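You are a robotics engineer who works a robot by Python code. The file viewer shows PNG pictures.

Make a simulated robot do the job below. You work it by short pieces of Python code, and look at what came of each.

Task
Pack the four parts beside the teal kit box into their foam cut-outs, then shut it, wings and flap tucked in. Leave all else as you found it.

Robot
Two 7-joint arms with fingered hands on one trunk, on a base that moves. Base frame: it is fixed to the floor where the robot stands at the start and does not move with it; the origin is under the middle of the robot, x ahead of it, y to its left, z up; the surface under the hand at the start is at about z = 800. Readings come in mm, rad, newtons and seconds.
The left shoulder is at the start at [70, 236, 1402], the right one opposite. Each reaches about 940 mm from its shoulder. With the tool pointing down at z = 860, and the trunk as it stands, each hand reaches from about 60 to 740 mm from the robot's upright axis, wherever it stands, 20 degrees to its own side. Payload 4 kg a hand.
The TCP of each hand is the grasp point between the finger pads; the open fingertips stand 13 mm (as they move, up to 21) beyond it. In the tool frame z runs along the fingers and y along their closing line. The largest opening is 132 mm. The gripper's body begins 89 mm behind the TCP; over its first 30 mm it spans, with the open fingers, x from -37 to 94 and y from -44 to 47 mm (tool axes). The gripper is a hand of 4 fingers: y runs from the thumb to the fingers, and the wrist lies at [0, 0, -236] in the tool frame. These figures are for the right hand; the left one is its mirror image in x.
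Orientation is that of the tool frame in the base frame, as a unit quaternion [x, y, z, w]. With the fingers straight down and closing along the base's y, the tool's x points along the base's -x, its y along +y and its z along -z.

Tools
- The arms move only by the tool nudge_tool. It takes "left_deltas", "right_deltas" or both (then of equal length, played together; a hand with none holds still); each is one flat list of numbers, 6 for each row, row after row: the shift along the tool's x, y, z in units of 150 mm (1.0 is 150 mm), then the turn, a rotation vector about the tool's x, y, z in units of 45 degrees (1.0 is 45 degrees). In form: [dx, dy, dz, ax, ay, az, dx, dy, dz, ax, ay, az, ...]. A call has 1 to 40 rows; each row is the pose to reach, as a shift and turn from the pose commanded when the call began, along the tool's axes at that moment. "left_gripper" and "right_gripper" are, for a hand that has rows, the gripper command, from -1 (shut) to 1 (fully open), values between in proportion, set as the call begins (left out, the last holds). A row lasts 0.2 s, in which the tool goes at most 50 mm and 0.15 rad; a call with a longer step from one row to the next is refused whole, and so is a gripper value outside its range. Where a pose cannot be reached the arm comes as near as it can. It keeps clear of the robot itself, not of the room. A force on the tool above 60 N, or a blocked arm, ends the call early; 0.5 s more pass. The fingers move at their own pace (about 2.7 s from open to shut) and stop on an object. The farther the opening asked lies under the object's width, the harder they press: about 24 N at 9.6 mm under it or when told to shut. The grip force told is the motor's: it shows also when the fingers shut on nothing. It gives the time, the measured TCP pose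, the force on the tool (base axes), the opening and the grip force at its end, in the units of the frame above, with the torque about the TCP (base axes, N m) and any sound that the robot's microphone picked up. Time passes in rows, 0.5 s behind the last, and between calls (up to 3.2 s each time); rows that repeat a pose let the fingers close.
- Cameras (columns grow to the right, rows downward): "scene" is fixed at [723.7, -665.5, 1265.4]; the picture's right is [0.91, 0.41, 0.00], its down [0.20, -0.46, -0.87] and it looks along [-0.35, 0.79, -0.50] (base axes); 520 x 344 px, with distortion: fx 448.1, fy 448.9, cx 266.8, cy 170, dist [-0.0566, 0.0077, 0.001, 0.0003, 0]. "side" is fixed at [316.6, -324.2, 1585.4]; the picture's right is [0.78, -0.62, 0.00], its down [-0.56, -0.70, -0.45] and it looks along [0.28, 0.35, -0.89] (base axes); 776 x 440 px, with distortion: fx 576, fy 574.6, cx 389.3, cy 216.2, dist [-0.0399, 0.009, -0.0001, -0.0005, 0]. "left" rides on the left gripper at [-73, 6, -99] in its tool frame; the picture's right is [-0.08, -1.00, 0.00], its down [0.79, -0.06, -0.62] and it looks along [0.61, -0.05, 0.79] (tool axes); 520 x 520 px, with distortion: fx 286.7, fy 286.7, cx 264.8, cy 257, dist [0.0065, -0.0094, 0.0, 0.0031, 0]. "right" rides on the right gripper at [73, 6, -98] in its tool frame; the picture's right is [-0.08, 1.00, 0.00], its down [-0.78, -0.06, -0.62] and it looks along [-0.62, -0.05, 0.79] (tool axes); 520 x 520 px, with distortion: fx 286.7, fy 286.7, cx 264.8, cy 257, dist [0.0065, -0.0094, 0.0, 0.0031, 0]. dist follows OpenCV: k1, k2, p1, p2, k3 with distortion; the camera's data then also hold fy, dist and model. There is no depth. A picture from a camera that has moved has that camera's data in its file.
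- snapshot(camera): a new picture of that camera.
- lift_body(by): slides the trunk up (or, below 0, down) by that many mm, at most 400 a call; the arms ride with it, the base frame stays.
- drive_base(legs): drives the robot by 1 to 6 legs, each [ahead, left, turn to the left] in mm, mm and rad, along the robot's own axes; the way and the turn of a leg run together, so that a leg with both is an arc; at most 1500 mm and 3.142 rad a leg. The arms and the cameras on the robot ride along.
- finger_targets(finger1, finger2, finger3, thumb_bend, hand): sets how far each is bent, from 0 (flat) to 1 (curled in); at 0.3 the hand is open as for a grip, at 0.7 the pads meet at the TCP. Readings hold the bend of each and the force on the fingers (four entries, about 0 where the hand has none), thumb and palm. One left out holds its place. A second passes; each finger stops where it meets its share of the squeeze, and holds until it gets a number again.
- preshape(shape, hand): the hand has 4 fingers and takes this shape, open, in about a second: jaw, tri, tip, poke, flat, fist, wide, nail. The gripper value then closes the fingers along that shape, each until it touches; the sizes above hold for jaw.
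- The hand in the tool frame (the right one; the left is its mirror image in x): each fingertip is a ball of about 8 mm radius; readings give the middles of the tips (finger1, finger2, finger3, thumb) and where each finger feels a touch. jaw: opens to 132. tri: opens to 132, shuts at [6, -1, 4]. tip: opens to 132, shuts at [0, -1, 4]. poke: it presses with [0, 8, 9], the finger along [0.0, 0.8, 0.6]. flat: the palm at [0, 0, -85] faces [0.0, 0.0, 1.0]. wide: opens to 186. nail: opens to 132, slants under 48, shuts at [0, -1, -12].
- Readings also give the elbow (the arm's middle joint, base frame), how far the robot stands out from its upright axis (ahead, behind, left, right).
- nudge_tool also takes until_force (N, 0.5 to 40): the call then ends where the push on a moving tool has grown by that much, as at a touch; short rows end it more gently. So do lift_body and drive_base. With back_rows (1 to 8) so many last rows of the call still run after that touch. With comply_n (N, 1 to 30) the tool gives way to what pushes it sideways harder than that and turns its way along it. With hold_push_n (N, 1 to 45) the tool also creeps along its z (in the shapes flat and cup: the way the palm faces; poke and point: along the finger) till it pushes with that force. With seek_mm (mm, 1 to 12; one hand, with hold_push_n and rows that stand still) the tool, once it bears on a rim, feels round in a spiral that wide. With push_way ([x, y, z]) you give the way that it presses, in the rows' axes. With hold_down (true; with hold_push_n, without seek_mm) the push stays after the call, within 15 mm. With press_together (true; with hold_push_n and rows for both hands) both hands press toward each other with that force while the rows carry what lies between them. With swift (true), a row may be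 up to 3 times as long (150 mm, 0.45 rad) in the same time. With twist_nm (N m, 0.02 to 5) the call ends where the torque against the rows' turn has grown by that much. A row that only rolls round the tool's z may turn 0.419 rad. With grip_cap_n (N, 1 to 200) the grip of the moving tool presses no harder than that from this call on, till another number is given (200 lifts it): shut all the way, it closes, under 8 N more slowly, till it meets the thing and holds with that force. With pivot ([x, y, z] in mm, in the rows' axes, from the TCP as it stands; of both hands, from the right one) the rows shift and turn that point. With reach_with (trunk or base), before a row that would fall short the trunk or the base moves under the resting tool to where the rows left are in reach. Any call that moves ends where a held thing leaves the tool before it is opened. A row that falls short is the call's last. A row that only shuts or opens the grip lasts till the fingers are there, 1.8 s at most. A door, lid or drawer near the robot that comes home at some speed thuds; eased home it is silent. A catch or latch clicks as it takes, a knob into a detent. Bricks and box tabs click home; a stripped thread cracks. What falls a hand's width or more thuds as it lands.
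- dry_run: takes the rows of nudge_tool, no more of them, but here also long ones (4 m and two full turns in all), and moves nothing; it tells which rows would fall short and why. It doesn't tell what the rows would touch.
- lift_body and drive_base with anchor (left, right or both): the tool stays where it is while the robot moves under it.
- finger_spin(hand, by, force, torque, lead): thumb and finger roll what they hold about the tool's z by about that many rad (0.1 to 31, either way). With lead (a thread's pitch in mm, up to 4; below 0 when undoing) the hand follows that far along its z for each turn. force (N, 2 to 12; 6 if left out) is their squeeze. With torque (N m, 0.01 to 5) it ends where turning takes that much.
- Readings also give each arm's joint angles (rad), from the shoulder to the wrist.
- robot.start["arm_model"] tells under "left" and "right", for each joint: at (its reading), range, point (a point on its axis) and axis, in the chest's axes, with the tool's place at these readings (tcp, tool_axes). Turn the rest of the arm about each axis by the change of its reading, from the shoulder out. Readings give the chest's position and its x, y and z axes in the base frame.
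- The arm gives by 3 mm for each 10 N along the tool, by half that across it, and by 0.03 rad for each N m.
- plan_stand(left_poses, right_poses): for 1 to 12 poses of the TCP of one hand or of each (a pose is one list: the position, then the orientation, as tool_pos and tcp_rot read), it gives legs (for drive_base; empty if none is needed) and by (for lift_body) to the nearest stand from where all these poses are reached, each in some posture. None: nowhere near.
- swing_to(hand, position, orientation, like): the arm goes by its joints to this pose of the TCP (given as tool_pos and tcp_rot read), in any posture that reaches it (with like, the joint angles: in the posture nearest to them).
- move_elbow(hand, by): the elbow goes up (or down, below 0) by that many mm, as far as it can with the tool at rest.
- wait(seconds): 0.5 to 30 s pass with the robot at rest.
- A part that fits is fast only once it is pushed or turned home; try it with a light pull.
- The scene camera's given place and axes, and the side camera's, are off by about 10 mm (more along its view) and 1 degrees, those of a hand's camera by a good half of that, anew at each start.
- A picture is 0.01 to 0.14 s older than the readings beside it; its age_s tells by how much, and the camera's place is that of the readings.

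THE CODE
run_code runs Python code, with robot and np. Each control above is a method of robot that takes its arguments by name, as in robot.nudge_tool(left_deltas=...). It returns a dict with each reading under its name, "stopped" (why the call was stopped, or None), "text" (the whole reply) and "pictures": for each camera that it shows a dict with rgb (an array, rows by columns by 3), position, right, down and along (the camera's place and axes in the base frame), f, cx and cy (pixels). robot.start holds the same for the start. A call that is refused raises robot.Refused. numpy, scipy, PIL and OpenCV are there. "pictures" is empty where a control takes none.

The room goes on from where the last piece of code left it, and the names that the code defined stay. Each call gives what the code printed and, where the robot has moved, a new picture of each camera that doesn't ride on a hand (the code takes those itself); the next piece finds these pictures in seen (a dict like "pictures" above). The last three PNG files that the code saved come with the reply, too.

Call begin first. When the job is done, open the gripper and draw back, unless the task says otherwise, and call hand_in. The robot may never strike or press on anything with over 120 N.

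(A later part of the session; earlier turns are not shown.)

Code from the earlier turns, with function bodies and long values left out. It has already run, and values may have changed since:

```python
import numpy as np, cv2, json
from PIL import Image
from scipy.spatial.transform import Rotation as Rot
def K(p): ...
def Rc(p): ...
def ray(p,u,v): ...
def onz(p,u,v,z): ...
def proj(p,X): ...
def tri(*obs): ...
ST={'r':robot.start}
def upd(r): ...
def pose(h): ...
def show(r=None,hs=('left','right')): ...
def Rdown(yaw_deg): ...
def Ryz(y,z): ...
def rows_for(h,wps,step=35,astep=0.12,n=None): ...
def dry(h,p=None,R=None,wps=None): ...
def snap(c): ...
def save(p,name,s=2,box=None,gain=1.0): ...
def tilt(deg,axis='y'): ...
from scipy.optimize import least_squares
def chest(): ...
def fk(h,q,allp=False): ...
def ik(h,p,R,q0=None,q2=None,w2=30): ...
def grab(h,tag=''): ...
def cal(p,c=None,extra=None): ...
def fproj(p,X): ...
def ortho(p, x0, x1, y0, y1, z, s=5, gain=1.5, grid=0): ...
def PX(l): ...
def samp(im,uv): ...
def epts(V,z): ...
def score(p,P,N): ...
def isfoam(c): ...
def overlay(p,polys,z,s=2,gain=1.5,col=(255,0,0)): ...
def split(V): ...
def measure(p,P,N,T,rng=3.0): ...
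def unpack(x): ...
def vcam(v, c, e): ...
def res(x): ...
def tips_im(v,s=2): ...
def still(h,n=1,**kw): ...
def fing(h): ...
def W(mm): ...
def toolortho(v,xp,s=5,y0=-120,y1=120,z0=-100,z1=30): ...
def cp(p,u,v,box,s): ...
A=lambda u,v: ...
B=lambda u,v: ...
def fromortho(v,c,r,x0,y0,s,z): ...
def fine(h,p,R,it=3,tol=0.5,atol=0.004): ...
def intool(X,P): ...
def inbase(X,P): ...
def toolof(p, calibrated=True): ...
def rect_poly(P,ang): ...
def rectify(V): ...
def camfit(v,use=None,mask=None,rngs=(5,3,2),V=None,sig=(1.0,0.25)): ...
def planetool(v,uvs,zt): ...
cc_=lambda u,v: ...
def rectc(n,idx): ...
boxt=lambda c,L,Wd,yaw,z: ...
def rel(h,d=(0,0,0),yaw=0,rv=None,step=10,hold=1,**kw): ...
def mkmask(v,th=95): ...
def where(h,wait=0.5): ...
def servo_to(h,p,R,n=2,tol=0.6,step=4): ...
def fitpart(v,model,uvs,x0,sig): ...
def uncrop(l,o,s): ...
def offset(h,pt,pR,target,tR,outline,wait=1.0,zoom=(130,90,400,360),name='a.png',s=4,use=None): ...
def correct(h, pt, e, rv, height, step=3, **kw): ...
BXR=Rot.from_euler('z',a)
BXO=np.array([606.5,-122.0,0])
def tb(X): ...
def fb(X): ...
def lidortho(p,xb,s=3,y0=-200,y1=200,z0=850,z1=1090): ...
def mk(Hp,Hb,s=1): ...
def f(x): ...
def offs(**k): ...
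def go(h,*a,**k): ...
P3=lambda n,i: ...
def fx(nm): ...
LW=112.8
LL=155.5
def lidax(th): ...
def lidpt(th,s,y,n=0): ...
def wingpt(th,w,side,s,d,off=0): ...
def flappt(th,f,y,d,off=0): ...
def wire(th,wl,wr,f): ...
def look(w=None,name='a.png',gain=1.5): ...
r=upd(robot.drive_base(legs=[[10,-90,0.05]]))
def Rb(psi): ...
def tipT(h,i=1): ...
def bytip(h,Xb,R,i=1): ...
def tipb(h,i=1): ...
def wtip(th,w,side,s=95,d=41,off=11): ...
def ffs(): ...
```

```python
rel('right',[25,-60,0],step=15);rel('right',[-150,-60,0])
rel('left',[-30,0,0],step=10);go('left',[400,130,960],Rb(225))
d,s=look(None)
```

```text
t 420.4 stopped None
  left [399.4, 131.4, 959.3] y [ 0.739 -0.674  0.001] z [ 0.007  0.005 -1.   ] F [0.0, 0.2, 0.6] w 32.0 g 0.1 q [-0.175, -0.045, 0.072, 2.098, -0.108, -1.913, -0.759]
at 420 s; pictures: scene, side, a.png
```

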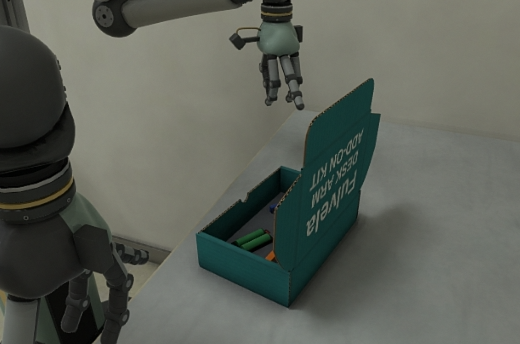

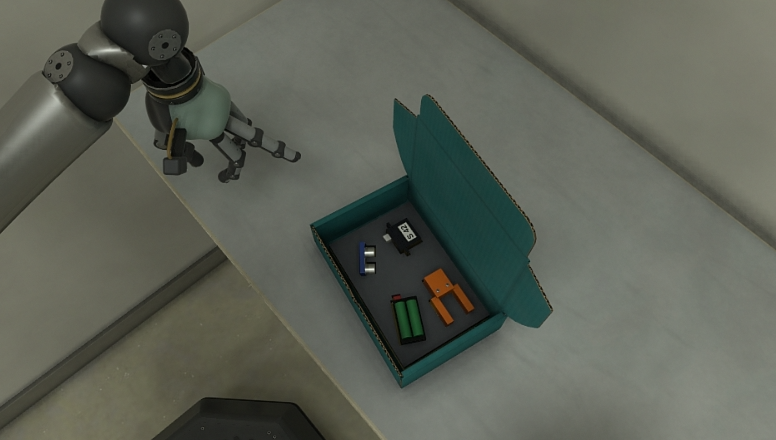

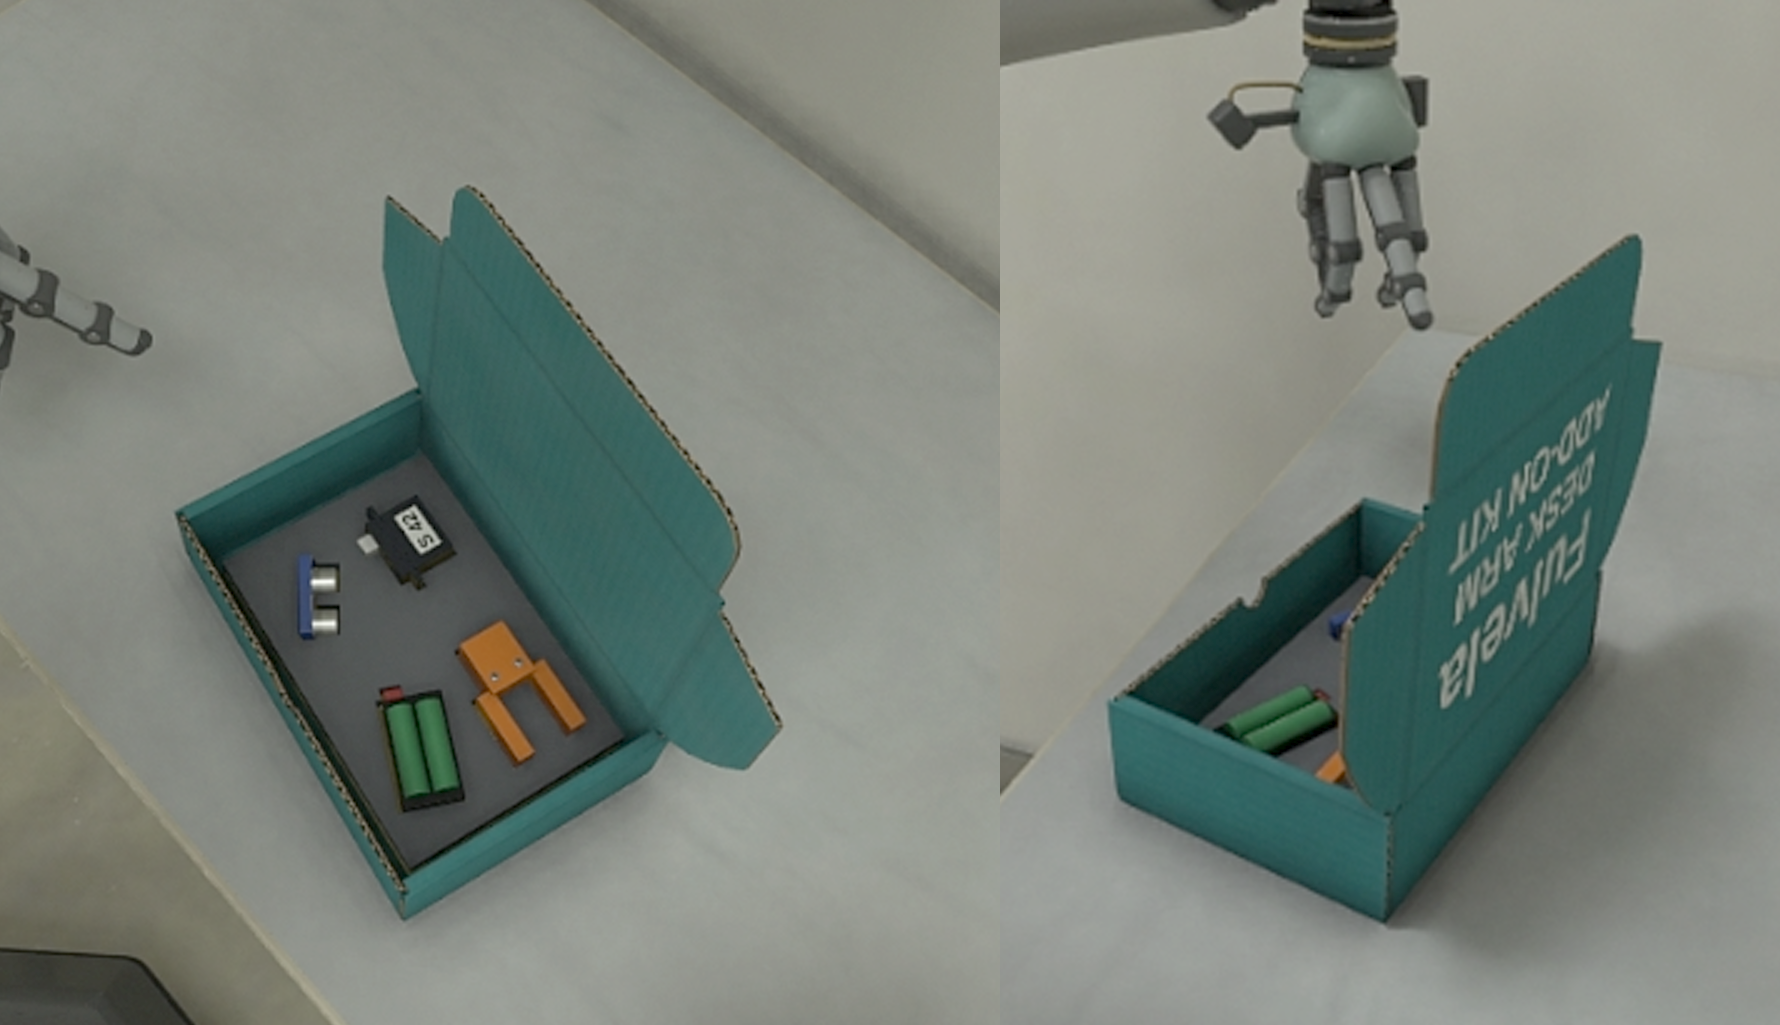

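```python
STATE=np.array([606.5,-122.0,2.7,90,0,0,0])
def setbox(x):
    global BXR,BXO,STATE
    STATE=np.array(x,float);BXO=np.array([x[0],x[1],0.]);BXR=Rot.from_euler('z',x[2],degrees=True)
def feat(n,x):
    th,wl,wr,f=x[3:]
    return {'FL':lambda:[-161.2,124.7,864],'FR':lambda:[-161.2,-124.7,864],'BR':lambda:[0,-124.7,864],'BL':lambda:[0,124.7,864],'FRb':lambda:[-161.2,-124.7,800.5],'BRb':lambda:[0,-124.7,800.5],'FLb':lambda:[-161.2,124.7,800.5],'BLb':lambda:[0,124.7,800.5],
    'WLt':lambda:wingpt(th,wl,1,129.5,53),'WRt':lambda:wingpt(th,wr,-1,129.5,53),'WLs':lambda:wingpt(th,wl,1,68.7,53),'WRs':lambda:wingpt(th,wr,-1,68.7,53),
    'LCl':lambda:lidpt(th,LL,LW),'LCr':lambda:lidpt(th,LL,-LW),'Fl':lambda:flappt(th,f,88,56),'Fr':lambda:flappt(th,f,-88,56),'Fl2':lambda:flappt(th,f,107.5,36),'Fr2':lambda:flappt(th,f,-107.5,36)}[n]()
def fitbox(picks,d,s,extra=(),x0=None):
    x0=STATE.copy() if x0 is None else np.array(x0,float);ob=list(extra)
    for n,u,v in picks:
        ob.append((n,d,((u+600.5)/2.5-.5,(v+50.5)/2.5-.5)) if u<1000 else (n,s,((u-520+.5)/3-.5,(v+.5)/3-.5)))
    def f(x):
        R=Rot.from_euler('z',x[2],degrees=True);O=np.array([x[0],x[1],0])
        return np.r_[np.concatenate([fproj(p,R.apply(feat(n,x))+O)-uv for n,p,uv in ob]),(x-x0)/200]
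    r=least_squares(f,x0,loss='soft_l1');setbox(r.x);print('box x,y,yaw,lid,wl,wr,flap',r.x.round(1),'res',np.abs(r.fun[:-7]).reshape(-1,2).max(1).round(1))
fitbox([('FL',176,514),('FR',409,878),('FRb',404,920),('BR',663,734),('WLt',388,198),('WLs',384,268),('WRt',780,726),('WRs',746,769),('LCl',446,238),('LCr',722,600),('Fl',470,186),('FL',1365,497),('FR',1108,701),('FRb',1119,799),('BRb',1388,921),('WLt',1661,343),('WRt',1346,628),('LCr',1425,508)],d,s)
_=look(STATE[3:])
```

```text
box x,y,yaw,lid,wl,wr,flap [ 599.5 -123.7   -8.6   91.5   -0.1    2.6    5.7] res [1.  7.9 0.5 2.5 0.5 0.4 0.4 1.  0.7 0.9 6.6 0.8 0.9 0.3 1.  0.4 2.  0.9]
at 420 s; pictures: a.png
```

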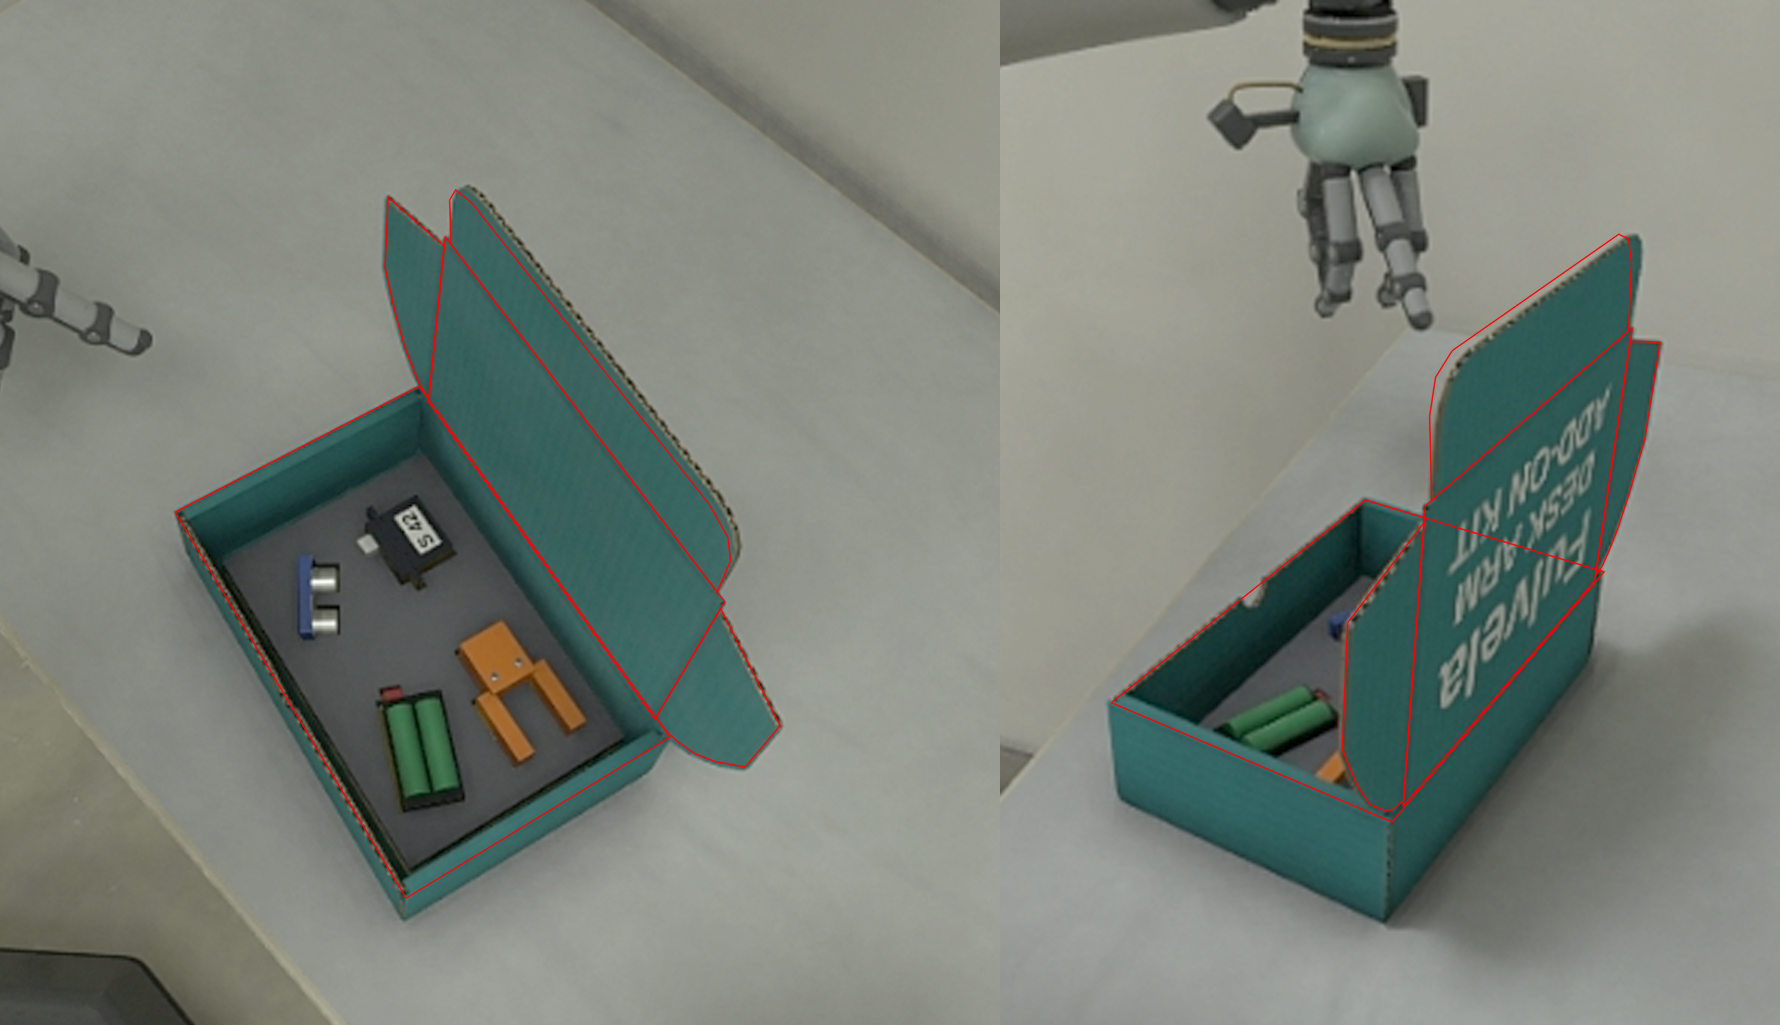

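```python
STATE[6]=0
upd(robot.preshape(shape='jaw',hand='left'));still('left',1,grip=W(56),grip_cap_n=20)
def lidR(th,psi):
    # tool z toward the hinge; psi as for Rdown when the lid is upright
    return BXR*Rot.from_euler('y',th-90,degrees=True)*Rdown(psi)
th=STATE[3]
w1=[(fb([-90,235,990]),Rb(270)),(fb(lidpt(th,137,235)),Rb(270)),(fb(lidpt(th,137,100)),Rb(270)),(fb(lidpt(th,137,-30)),Rb(270))]
print([w[0] for w in w1]);dry('left',wps=w1)
```

```text
[array([545.685, 122.085, 990.   ]), array([ 637.216,  108.217, 1000.953]), array([ 616.993,  -25.259, 1000.953]), array([ 597.518, -153.792, 1000.953])]
left hand would fall short: row 11 (row 11: the arm would meet the robot's body; short by 21.0 mm and 0.0 rad; another posture of the arm reaches the last pose; with reach_with the robot looks for a place from which the rows are in reach)
left fingertips at the last pose, as now bent (base frame): [[628.0, -183.0, 998.0], [633.0, -160.0, 998.0], [635.0, -138.0, 998.0], [560.0, -149.0, 999.0]]
at 424 s; pictures: scene, side
```

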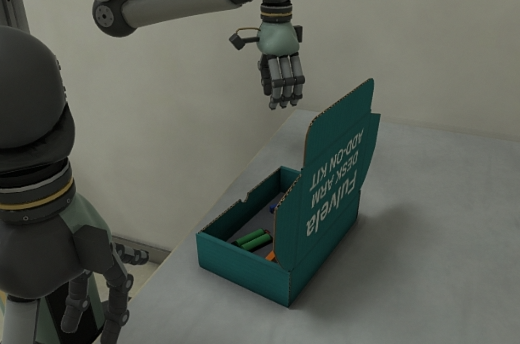

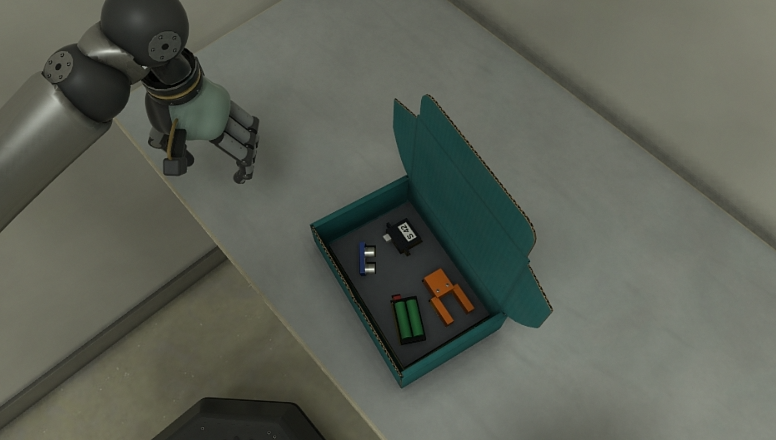

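```python
r=upd(robot.drive_base(legs=[[15,-75,0]]));print(r['robot x, y, heading'],r['stopped'])
dry('left',wps=w1)
go('left',wps=w1[:2])
q,Q,v=where('left')
_=look(STATE[3:]);Image.fromarray(overlay(cal(v),wire(*STATE[3:]),0,1.6)).save('b.png')
```

```text
[38.1, -206.0, 0.048] None
every row is in reach
left fingertips at the last pose, as now bent (base frame): [[629.0, -180.0, 996.0], [632.0, -158.0, 996.0], [636.0, -135.0, 995.0], [559.0, -147.0, 996.0]]
t 427.9 stopped None
  left [635.1, 110.5, 1000.4] y [ 0.988 -0.152  0.002] z [ 0.001 -0.002 -1.   ] F [-0.2, -0.2, 0.2] w 56.2 g 0.1 q [0.475, 0.051, 0.063, 1.407, 0.068, -1.88, -0.344]
code15:21: RuntimeWarning: invalid value encountered in cast
  cv2.polylines(im,[np.round(uv*16).astype(np.int32)],True,col,1,cv2.LINE_AA,4)
at 428 s; pictures: scene, side, a.png, b.png
```

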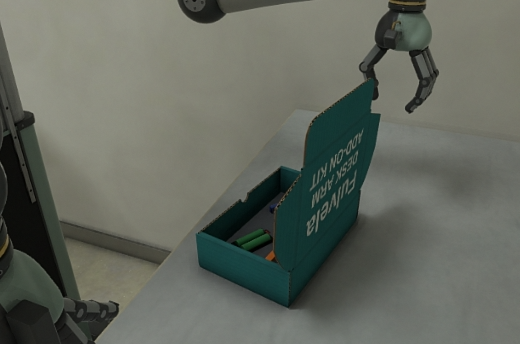

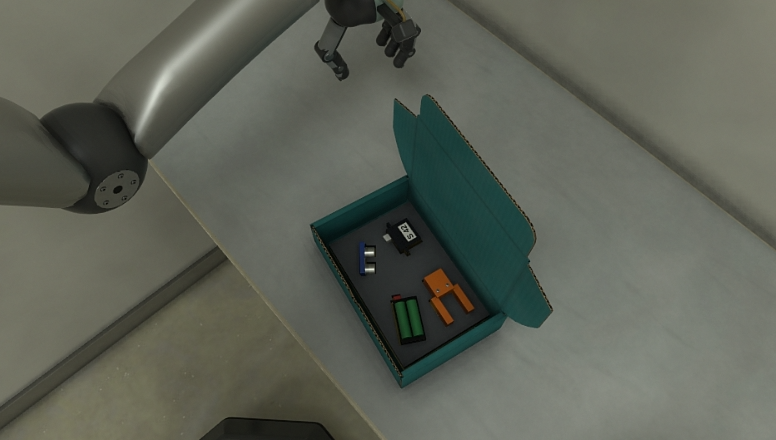

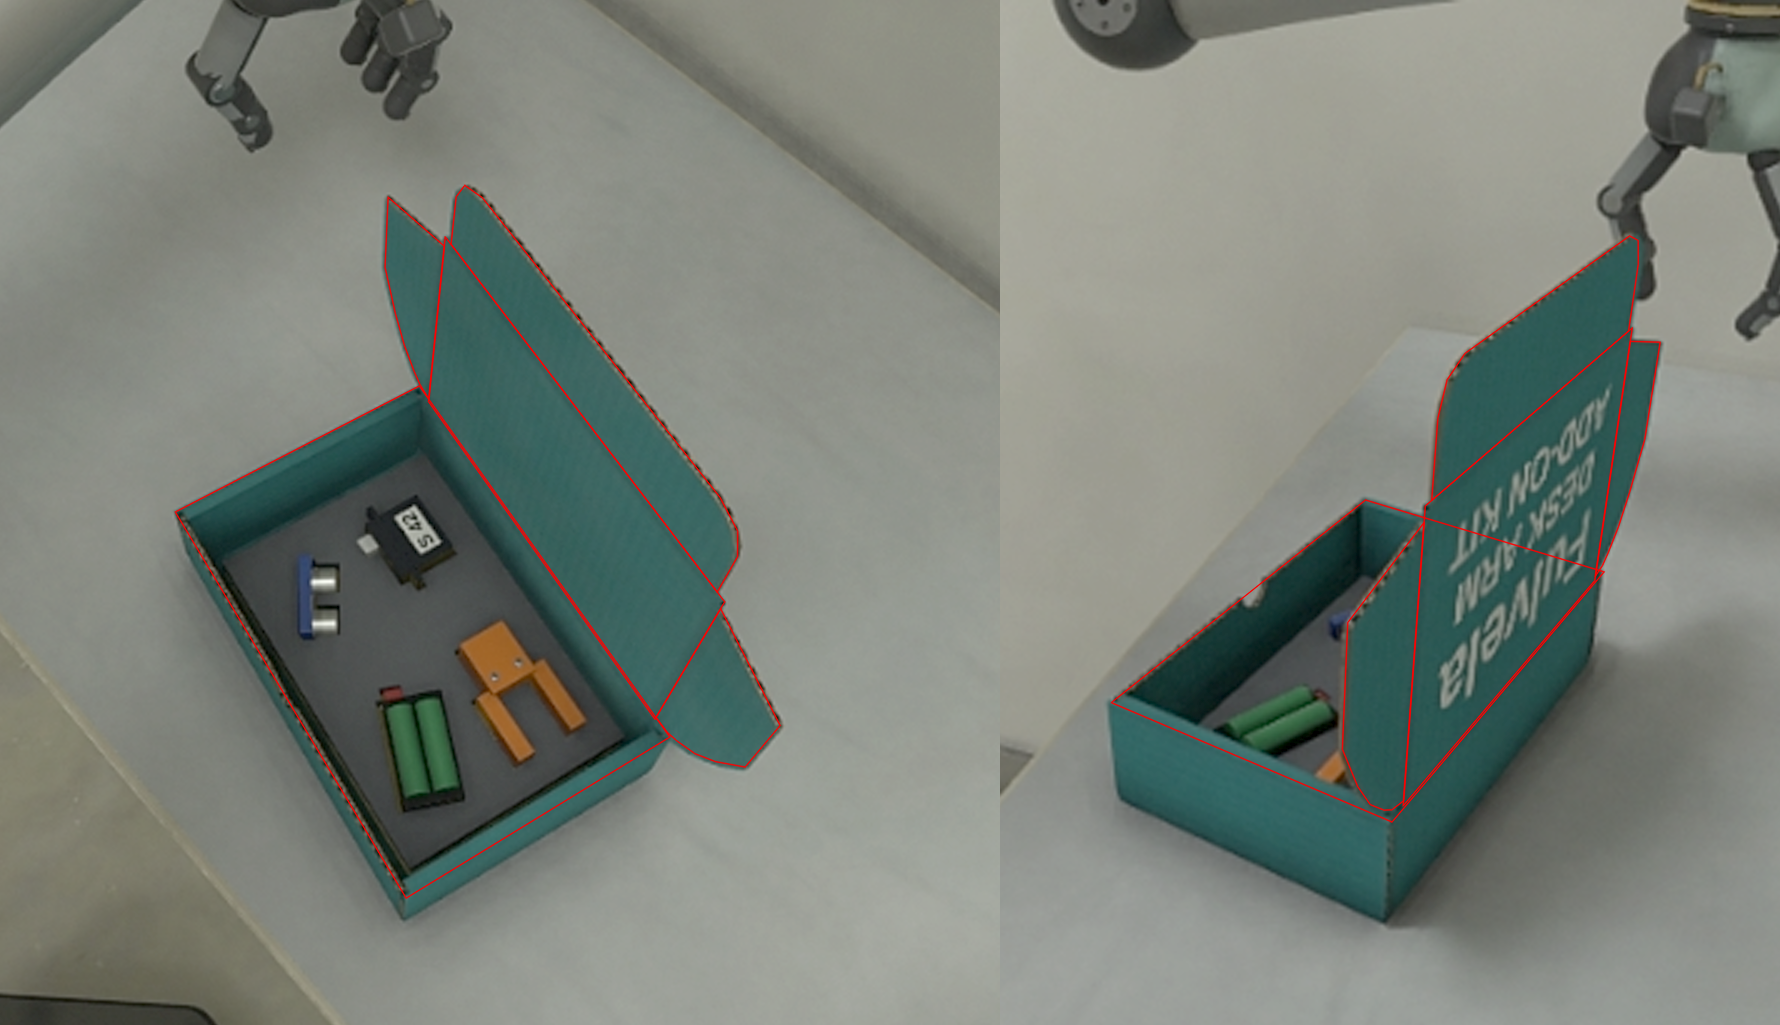

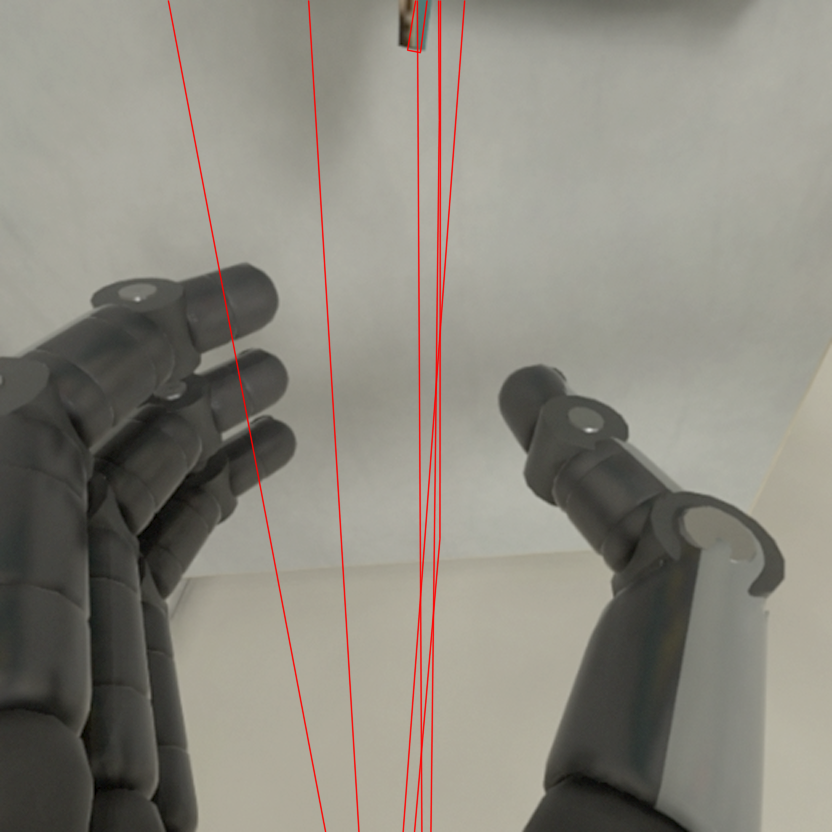

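```python
go('left',fb(lidpt(th,138,150)),Rb(270),step=8)
d,s=look(STATE[3:],'a.png')
go('left',fb(lidpt(th,138,-25)),Rb(270),step=12)
d,s=look(STATE[3:],'b.png');ffs()
```

```text
t 431.7 stopped None
  left [625.2, 24.1, 1000.8] y [ 0.988 -0.152  0.002] z [ 0.001 -0.002 -1.   ] F [0.2, 0.1, -0.4] w 56.2 g 0.0 q [0.433, -0.012, -0.098, 1.477, 0.106, -1.904, -0.206]
t 435.1 stopped None
  left [600.5, -149.5, 1002.4] y [ 0.989 -0.145  0.001] z [ 0.002  0.004 -1.   ] F [0.1, -0.6, -0.2] w 56.2 g 0.0 q [0.44, -0.145, -0.431, 1.44, 0.18, -1.899, 0.087]
F [0.1, -0.6, -0.2] [0.2, -1.6, 0.0] ff [0.0, 0.0, 0.0, 0.0, 0.0, 0.0] [0.0, 0.0, 0.0, 0.0, 0.0, 0.0]
at 435 s; pictures: scene, side, a.png, b.png
```

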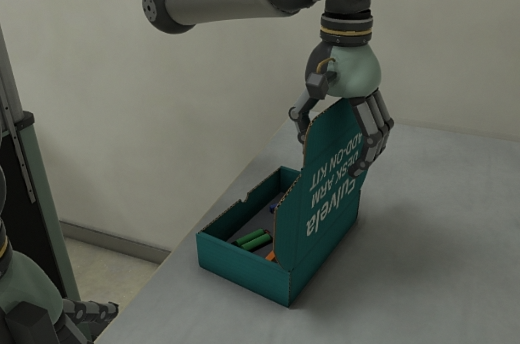

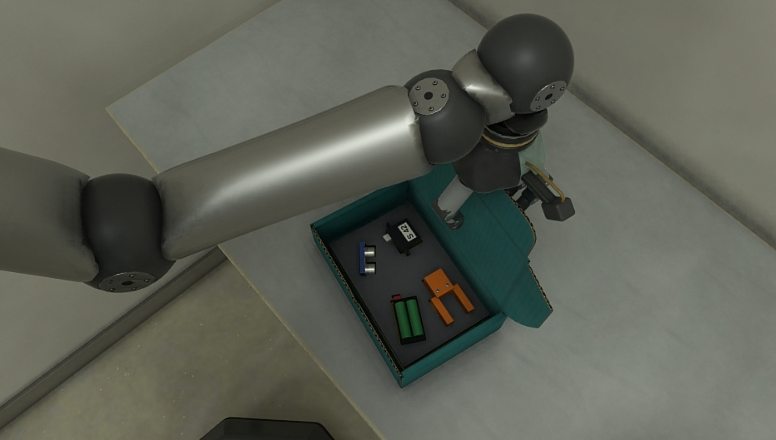

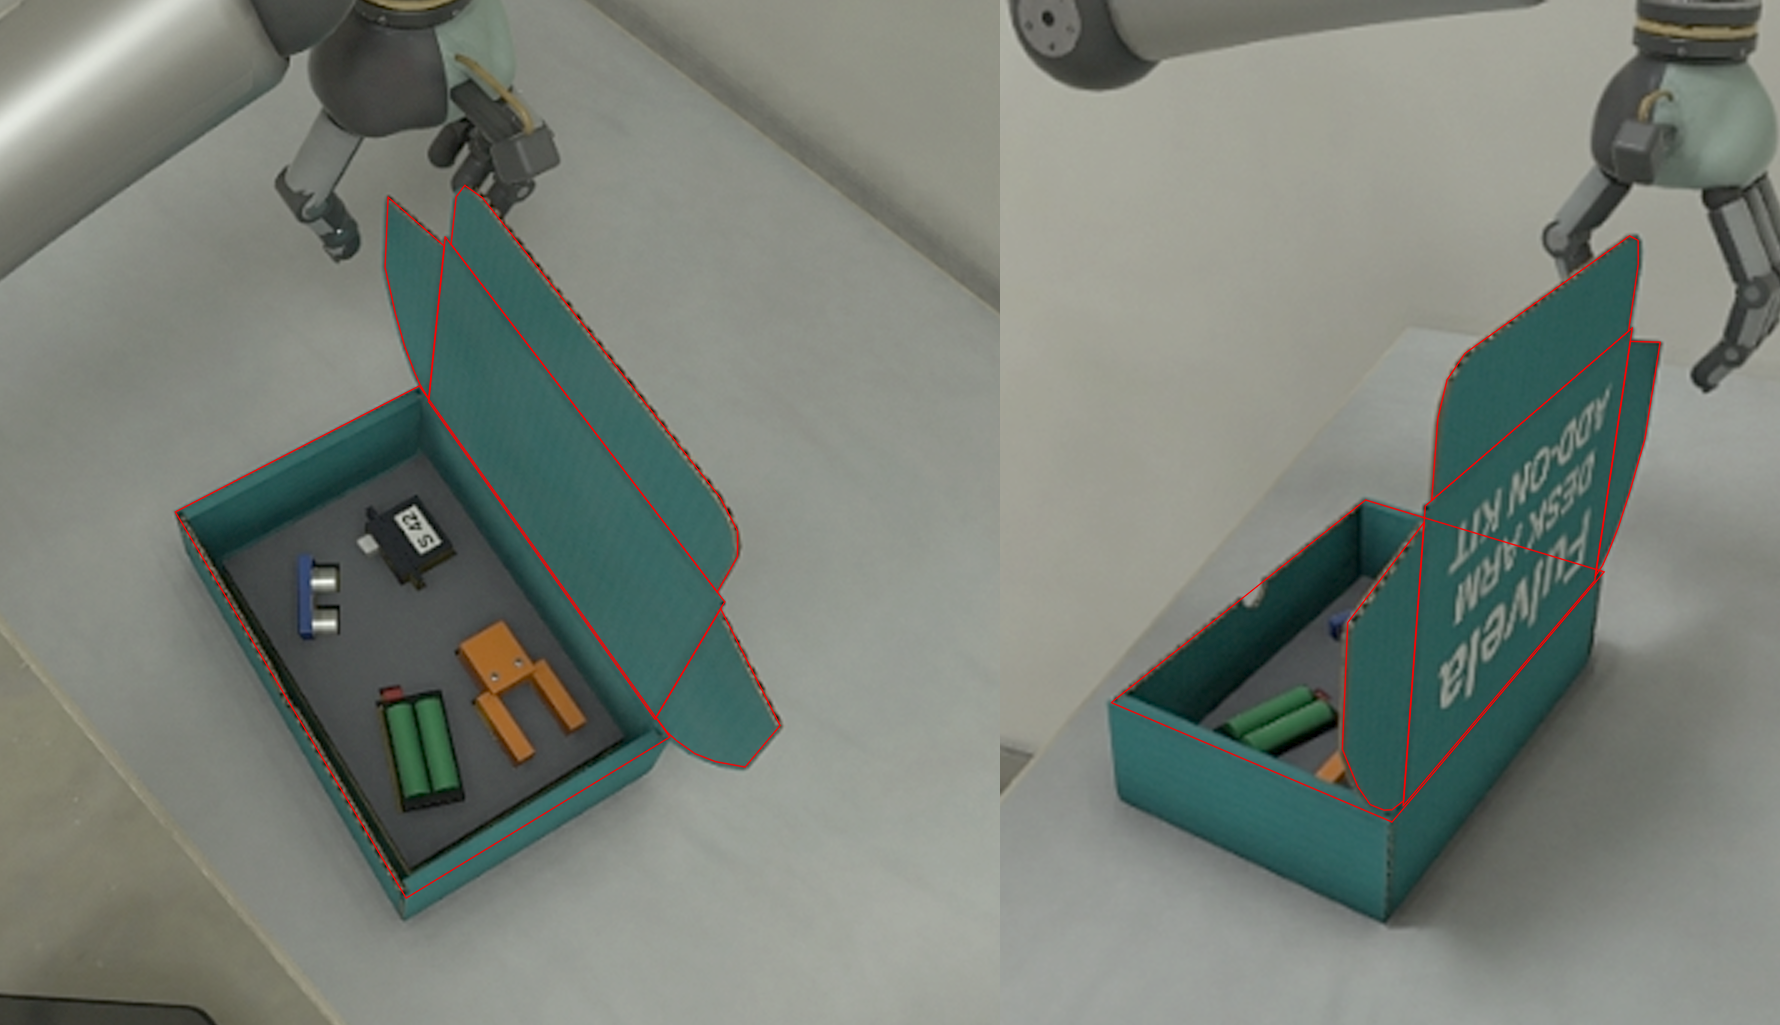

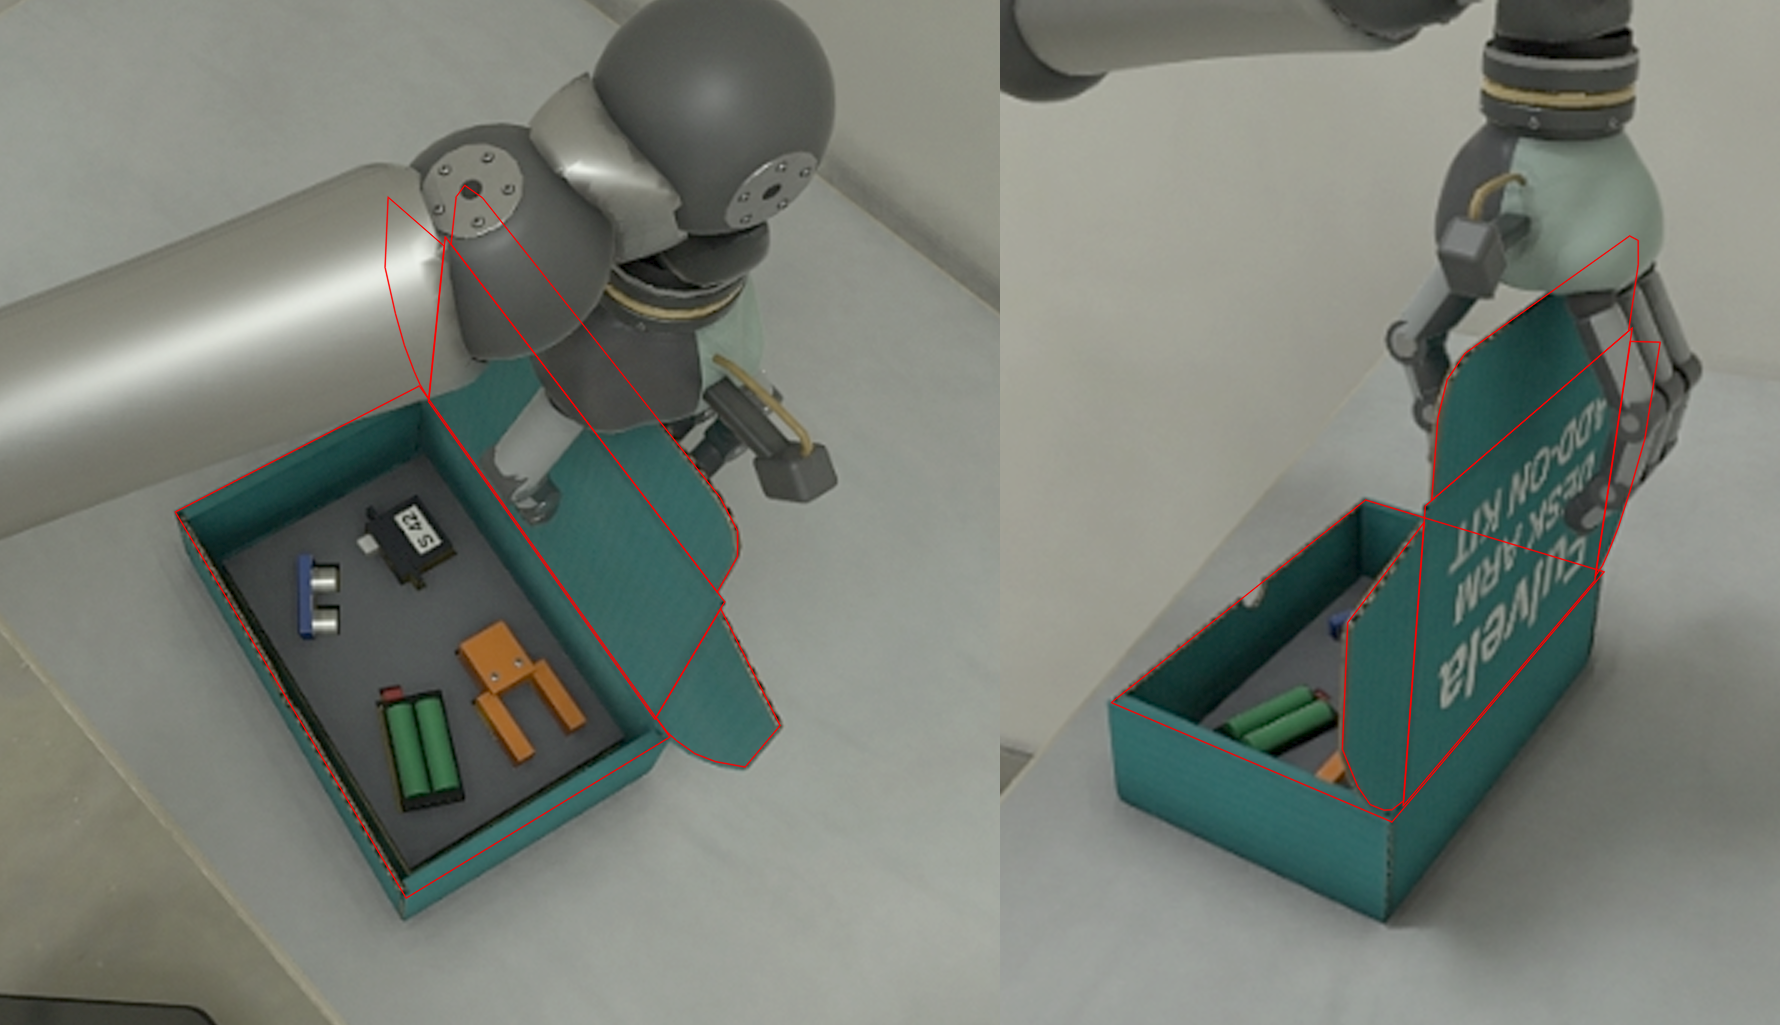

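```python
rel('left',[0.5,0,0])
still('left',1,grip=W(10));still('left',4,grip=-1,grip_cap_n=20);still('left',3);fing('left');ffs()
go('right',wps=[bytip('right',[-60,-205,960],Rb(0)),bytip('right',[20,-205,960],Rb(0))])
go('right',*bytip('right',[18,-154,960],Rb(0)),step=12)
go('right',wps=[bytip('right',wtip(90.5,w,-1),Rb(0)) for w in range(0,31,5)],hold=4);ffs()
d,s=look([90.5,0,30,0])
```

```text
left jaw w 2.4 bend [0.72, 0.72, 0.71, 0.68] tips [[-22.8, 3.8, 3.7], [-0.2, 4.2, 4.0], [22.4, 5.7, 5.0], [0.2, -10.7, 1.7]] ff [5.4, 4.9, 6.1, 0.1, 16.2, 0.0] g 19.6
F [-0.3, 0.3, -0.7] [0.2, -0.7, -0.1] ff [5.4, 4.9, 6.1, 0.1, 16.2, 0.0] [0.0, 0.0, 0.1, 0.0, 0.0, 0.1]
t 442.1 stopped None
  right [574.4, -430.8, 946.7] y [ 0.15   0.989 -0.004] z [-0.004 -0.004 -1.   ] F [0.4, 0.3, -0.4] w 32.2 g 0.1 q [0.23, 0.138, -0.215, 1.623, 0.627, -1.88, -1.796]
t 443.7 stopped None
  right [578.0, -384.1, 947.7] y [0.152 0.988 0.   ] z [ 0.004 -0.    -1.   ] F [0.0, -0.3, -0.1] w 32.2 g 0.1 q [0.257, 0.105, -0.309, 1.606, 0.627, -1.868, -1.7]
t 446.0 stopped None
  right [549.9, -376.5, 944.5] y [0.156 0.988 0.   ] z [ 0.  0. -1.] F [0.8, 0.1, 0.0] w 32.2 g 1.0 q [0.201, 0.143, -0.372, 1.686, 0.698, -1.89, -1.696]
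F [-3.2, 0.3, 0.0] [0.8, 0.1, 0.0] ff [3.3, 4.4, 8.6, 0.1, 18.2, 0.1] [0.0, 2.0, 0.0, 0.1, 0.0, 0.1]
at 446 s; pictures: scene, side, a.png
```

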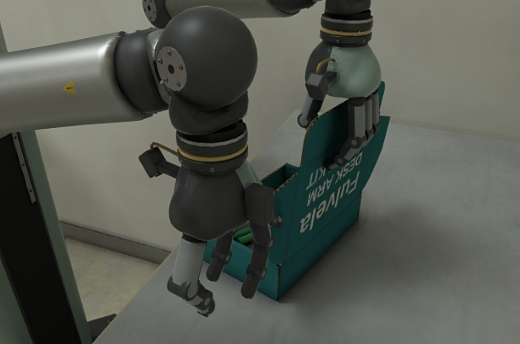

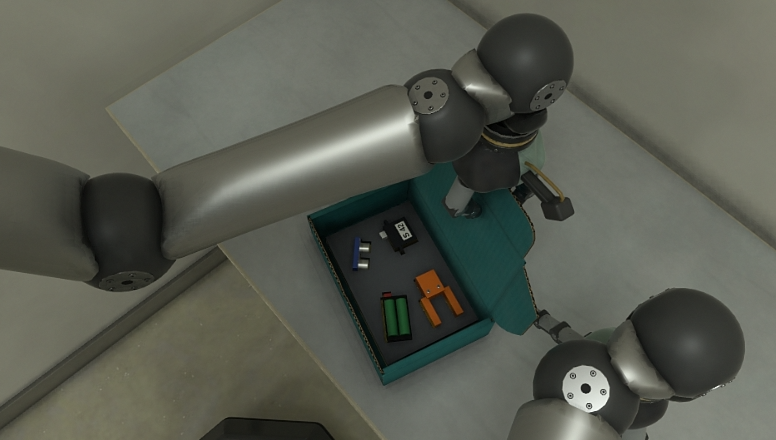

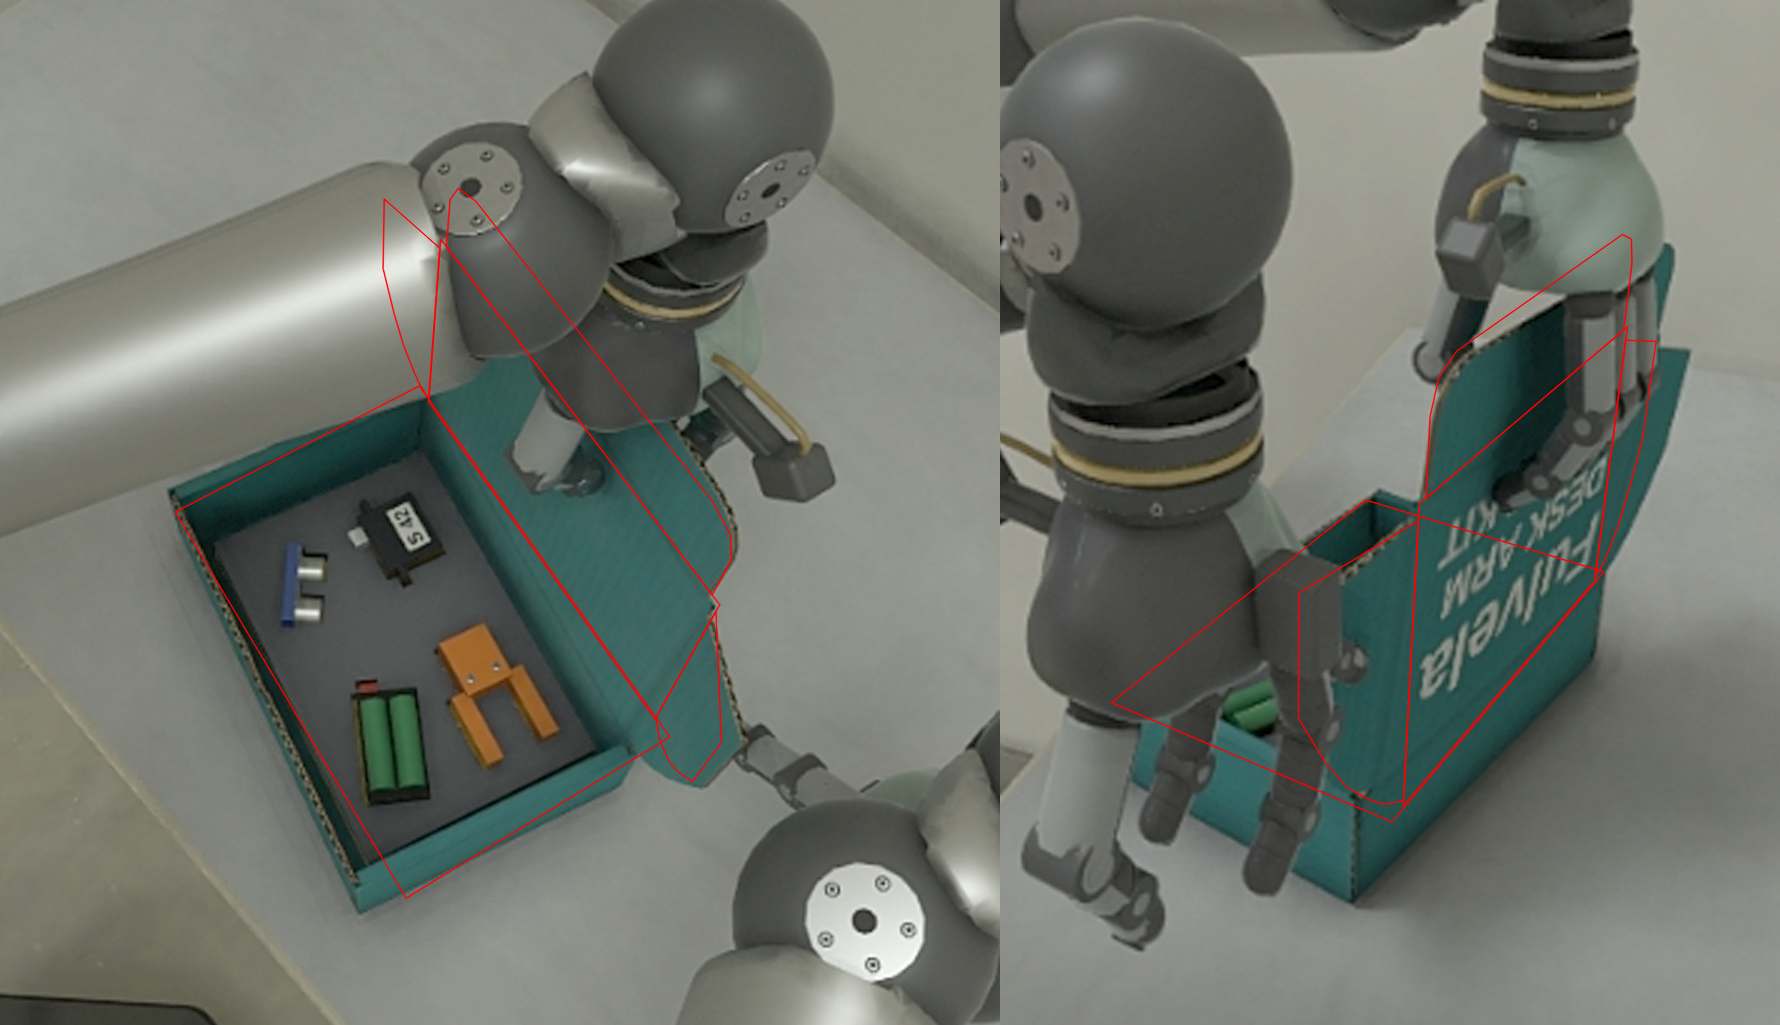

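```python
fitbox([('FL',168,491),('FR',364,892),('FRb',360,913),('BR',633,748),('WRt',746,744),('WRs',701,787),('LCr',714,600),('FL',1379,490),('BRb',1354,902),('BLb',1594,658),('WLt',1690,350),('BR',1356,796)],d,s,x0=[590,-120,-13,95,0,15,0])
still('left',4,grip=-1,grip_cap_n=200);fing('left');ffs();print(tipb('right'),tb(pose('left')[0]))
```

```text
box x,y,yaw,lid,wl,wr,flap [ 590.6 -120.3  -13.2   96.8   -2.     9.8    0. ] res [1.3 2.7 0.6 1.4 2.  1.  1.9 0.3 0.8 0.6 0.  2.2]
left jaw w 1.4 bend [0.72, 0.72, 0.71, 0.68] tips [[-22.6, 2.1, 3.8], [-0.3, 3.6, 4.7], [23.1, 5.7, 5.1], [0.4, -11.3, 2.4]] ff [4.5, 5.1, 9.4, 0.0, 20.6, 0.1] g 24.6
F [-1.5, 1.3, -0.6] [1.3, -0.4, -0.2] ff [4.5, 5.1, 9.4, 0.0, 20.6, 0.1] [0.1, 1.9, 0.0, 0.0, 0.0, 0.0]
[  10.321 -152.491  961.3  ] [  16.545  -26.556 1001.6  ]
at 447 s; pictures: scene, side
```

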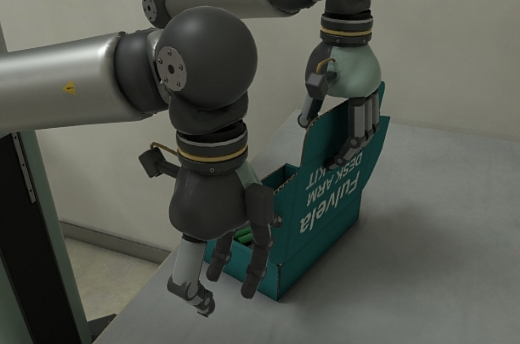

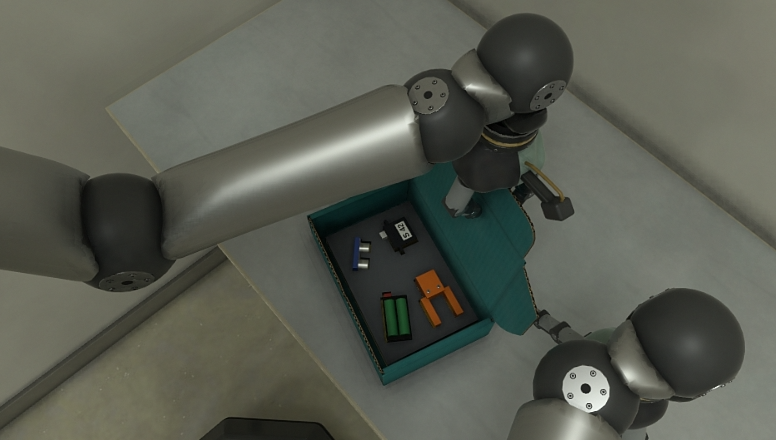

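```python
th=STATE[3]
go('right',wps=[bytip('right',wtip(th,0,-1,95,41,13),Rb(0)),bytip('right',wtip(th,0,-1,120,43,13),Rb(0))],step=10)
for w in (15,25,35):
    go('right',*bytip('right',wtip(th,w,-1,120,43,11),Rb(0)),step=3,hold=4,quiet=True);ffs()
d,s=look([th,0,35,0])
```

```text
t 448.2 stopped None
  right [556.8, -381.6, 965.7] y [0.219 0.976 0.002] z [-0.002  0.002 -1.   ] F [0.8, 0.5, -0.3] w 32.2 g 0.1 q [0.234, 0.168, -0.379, 1.709, 0.7, -1.95, -1.627]
F [-2.0, 0.0, 0.9] [0.7, -1.2, -0.7] ff [4.8, 5.1, 9.6, 0.1, 21.1, 0.0] [0.0, 1.8, 0.0, 0.1, 0.1, 0.0]
F [-2.4, 1.5, 0.0] [1.7, -1.7, -0.1] ff [4.5, 4.9, 11.4, 0.0, 23.0, 0.1] [0.0, 2.9, 0.0, 0.1, 0.0, 0.0]
F [-3.6, 1.4, 0.8] [3.2, -1.5, -0.1] ff [3.1, 4.9, 13.1, 0.0, 24.4, 0.1] [0.1, 3.6, 0.1, 0.0, 0.0, 0.1]
at 454 s; pictures: scene, side, a.png
```

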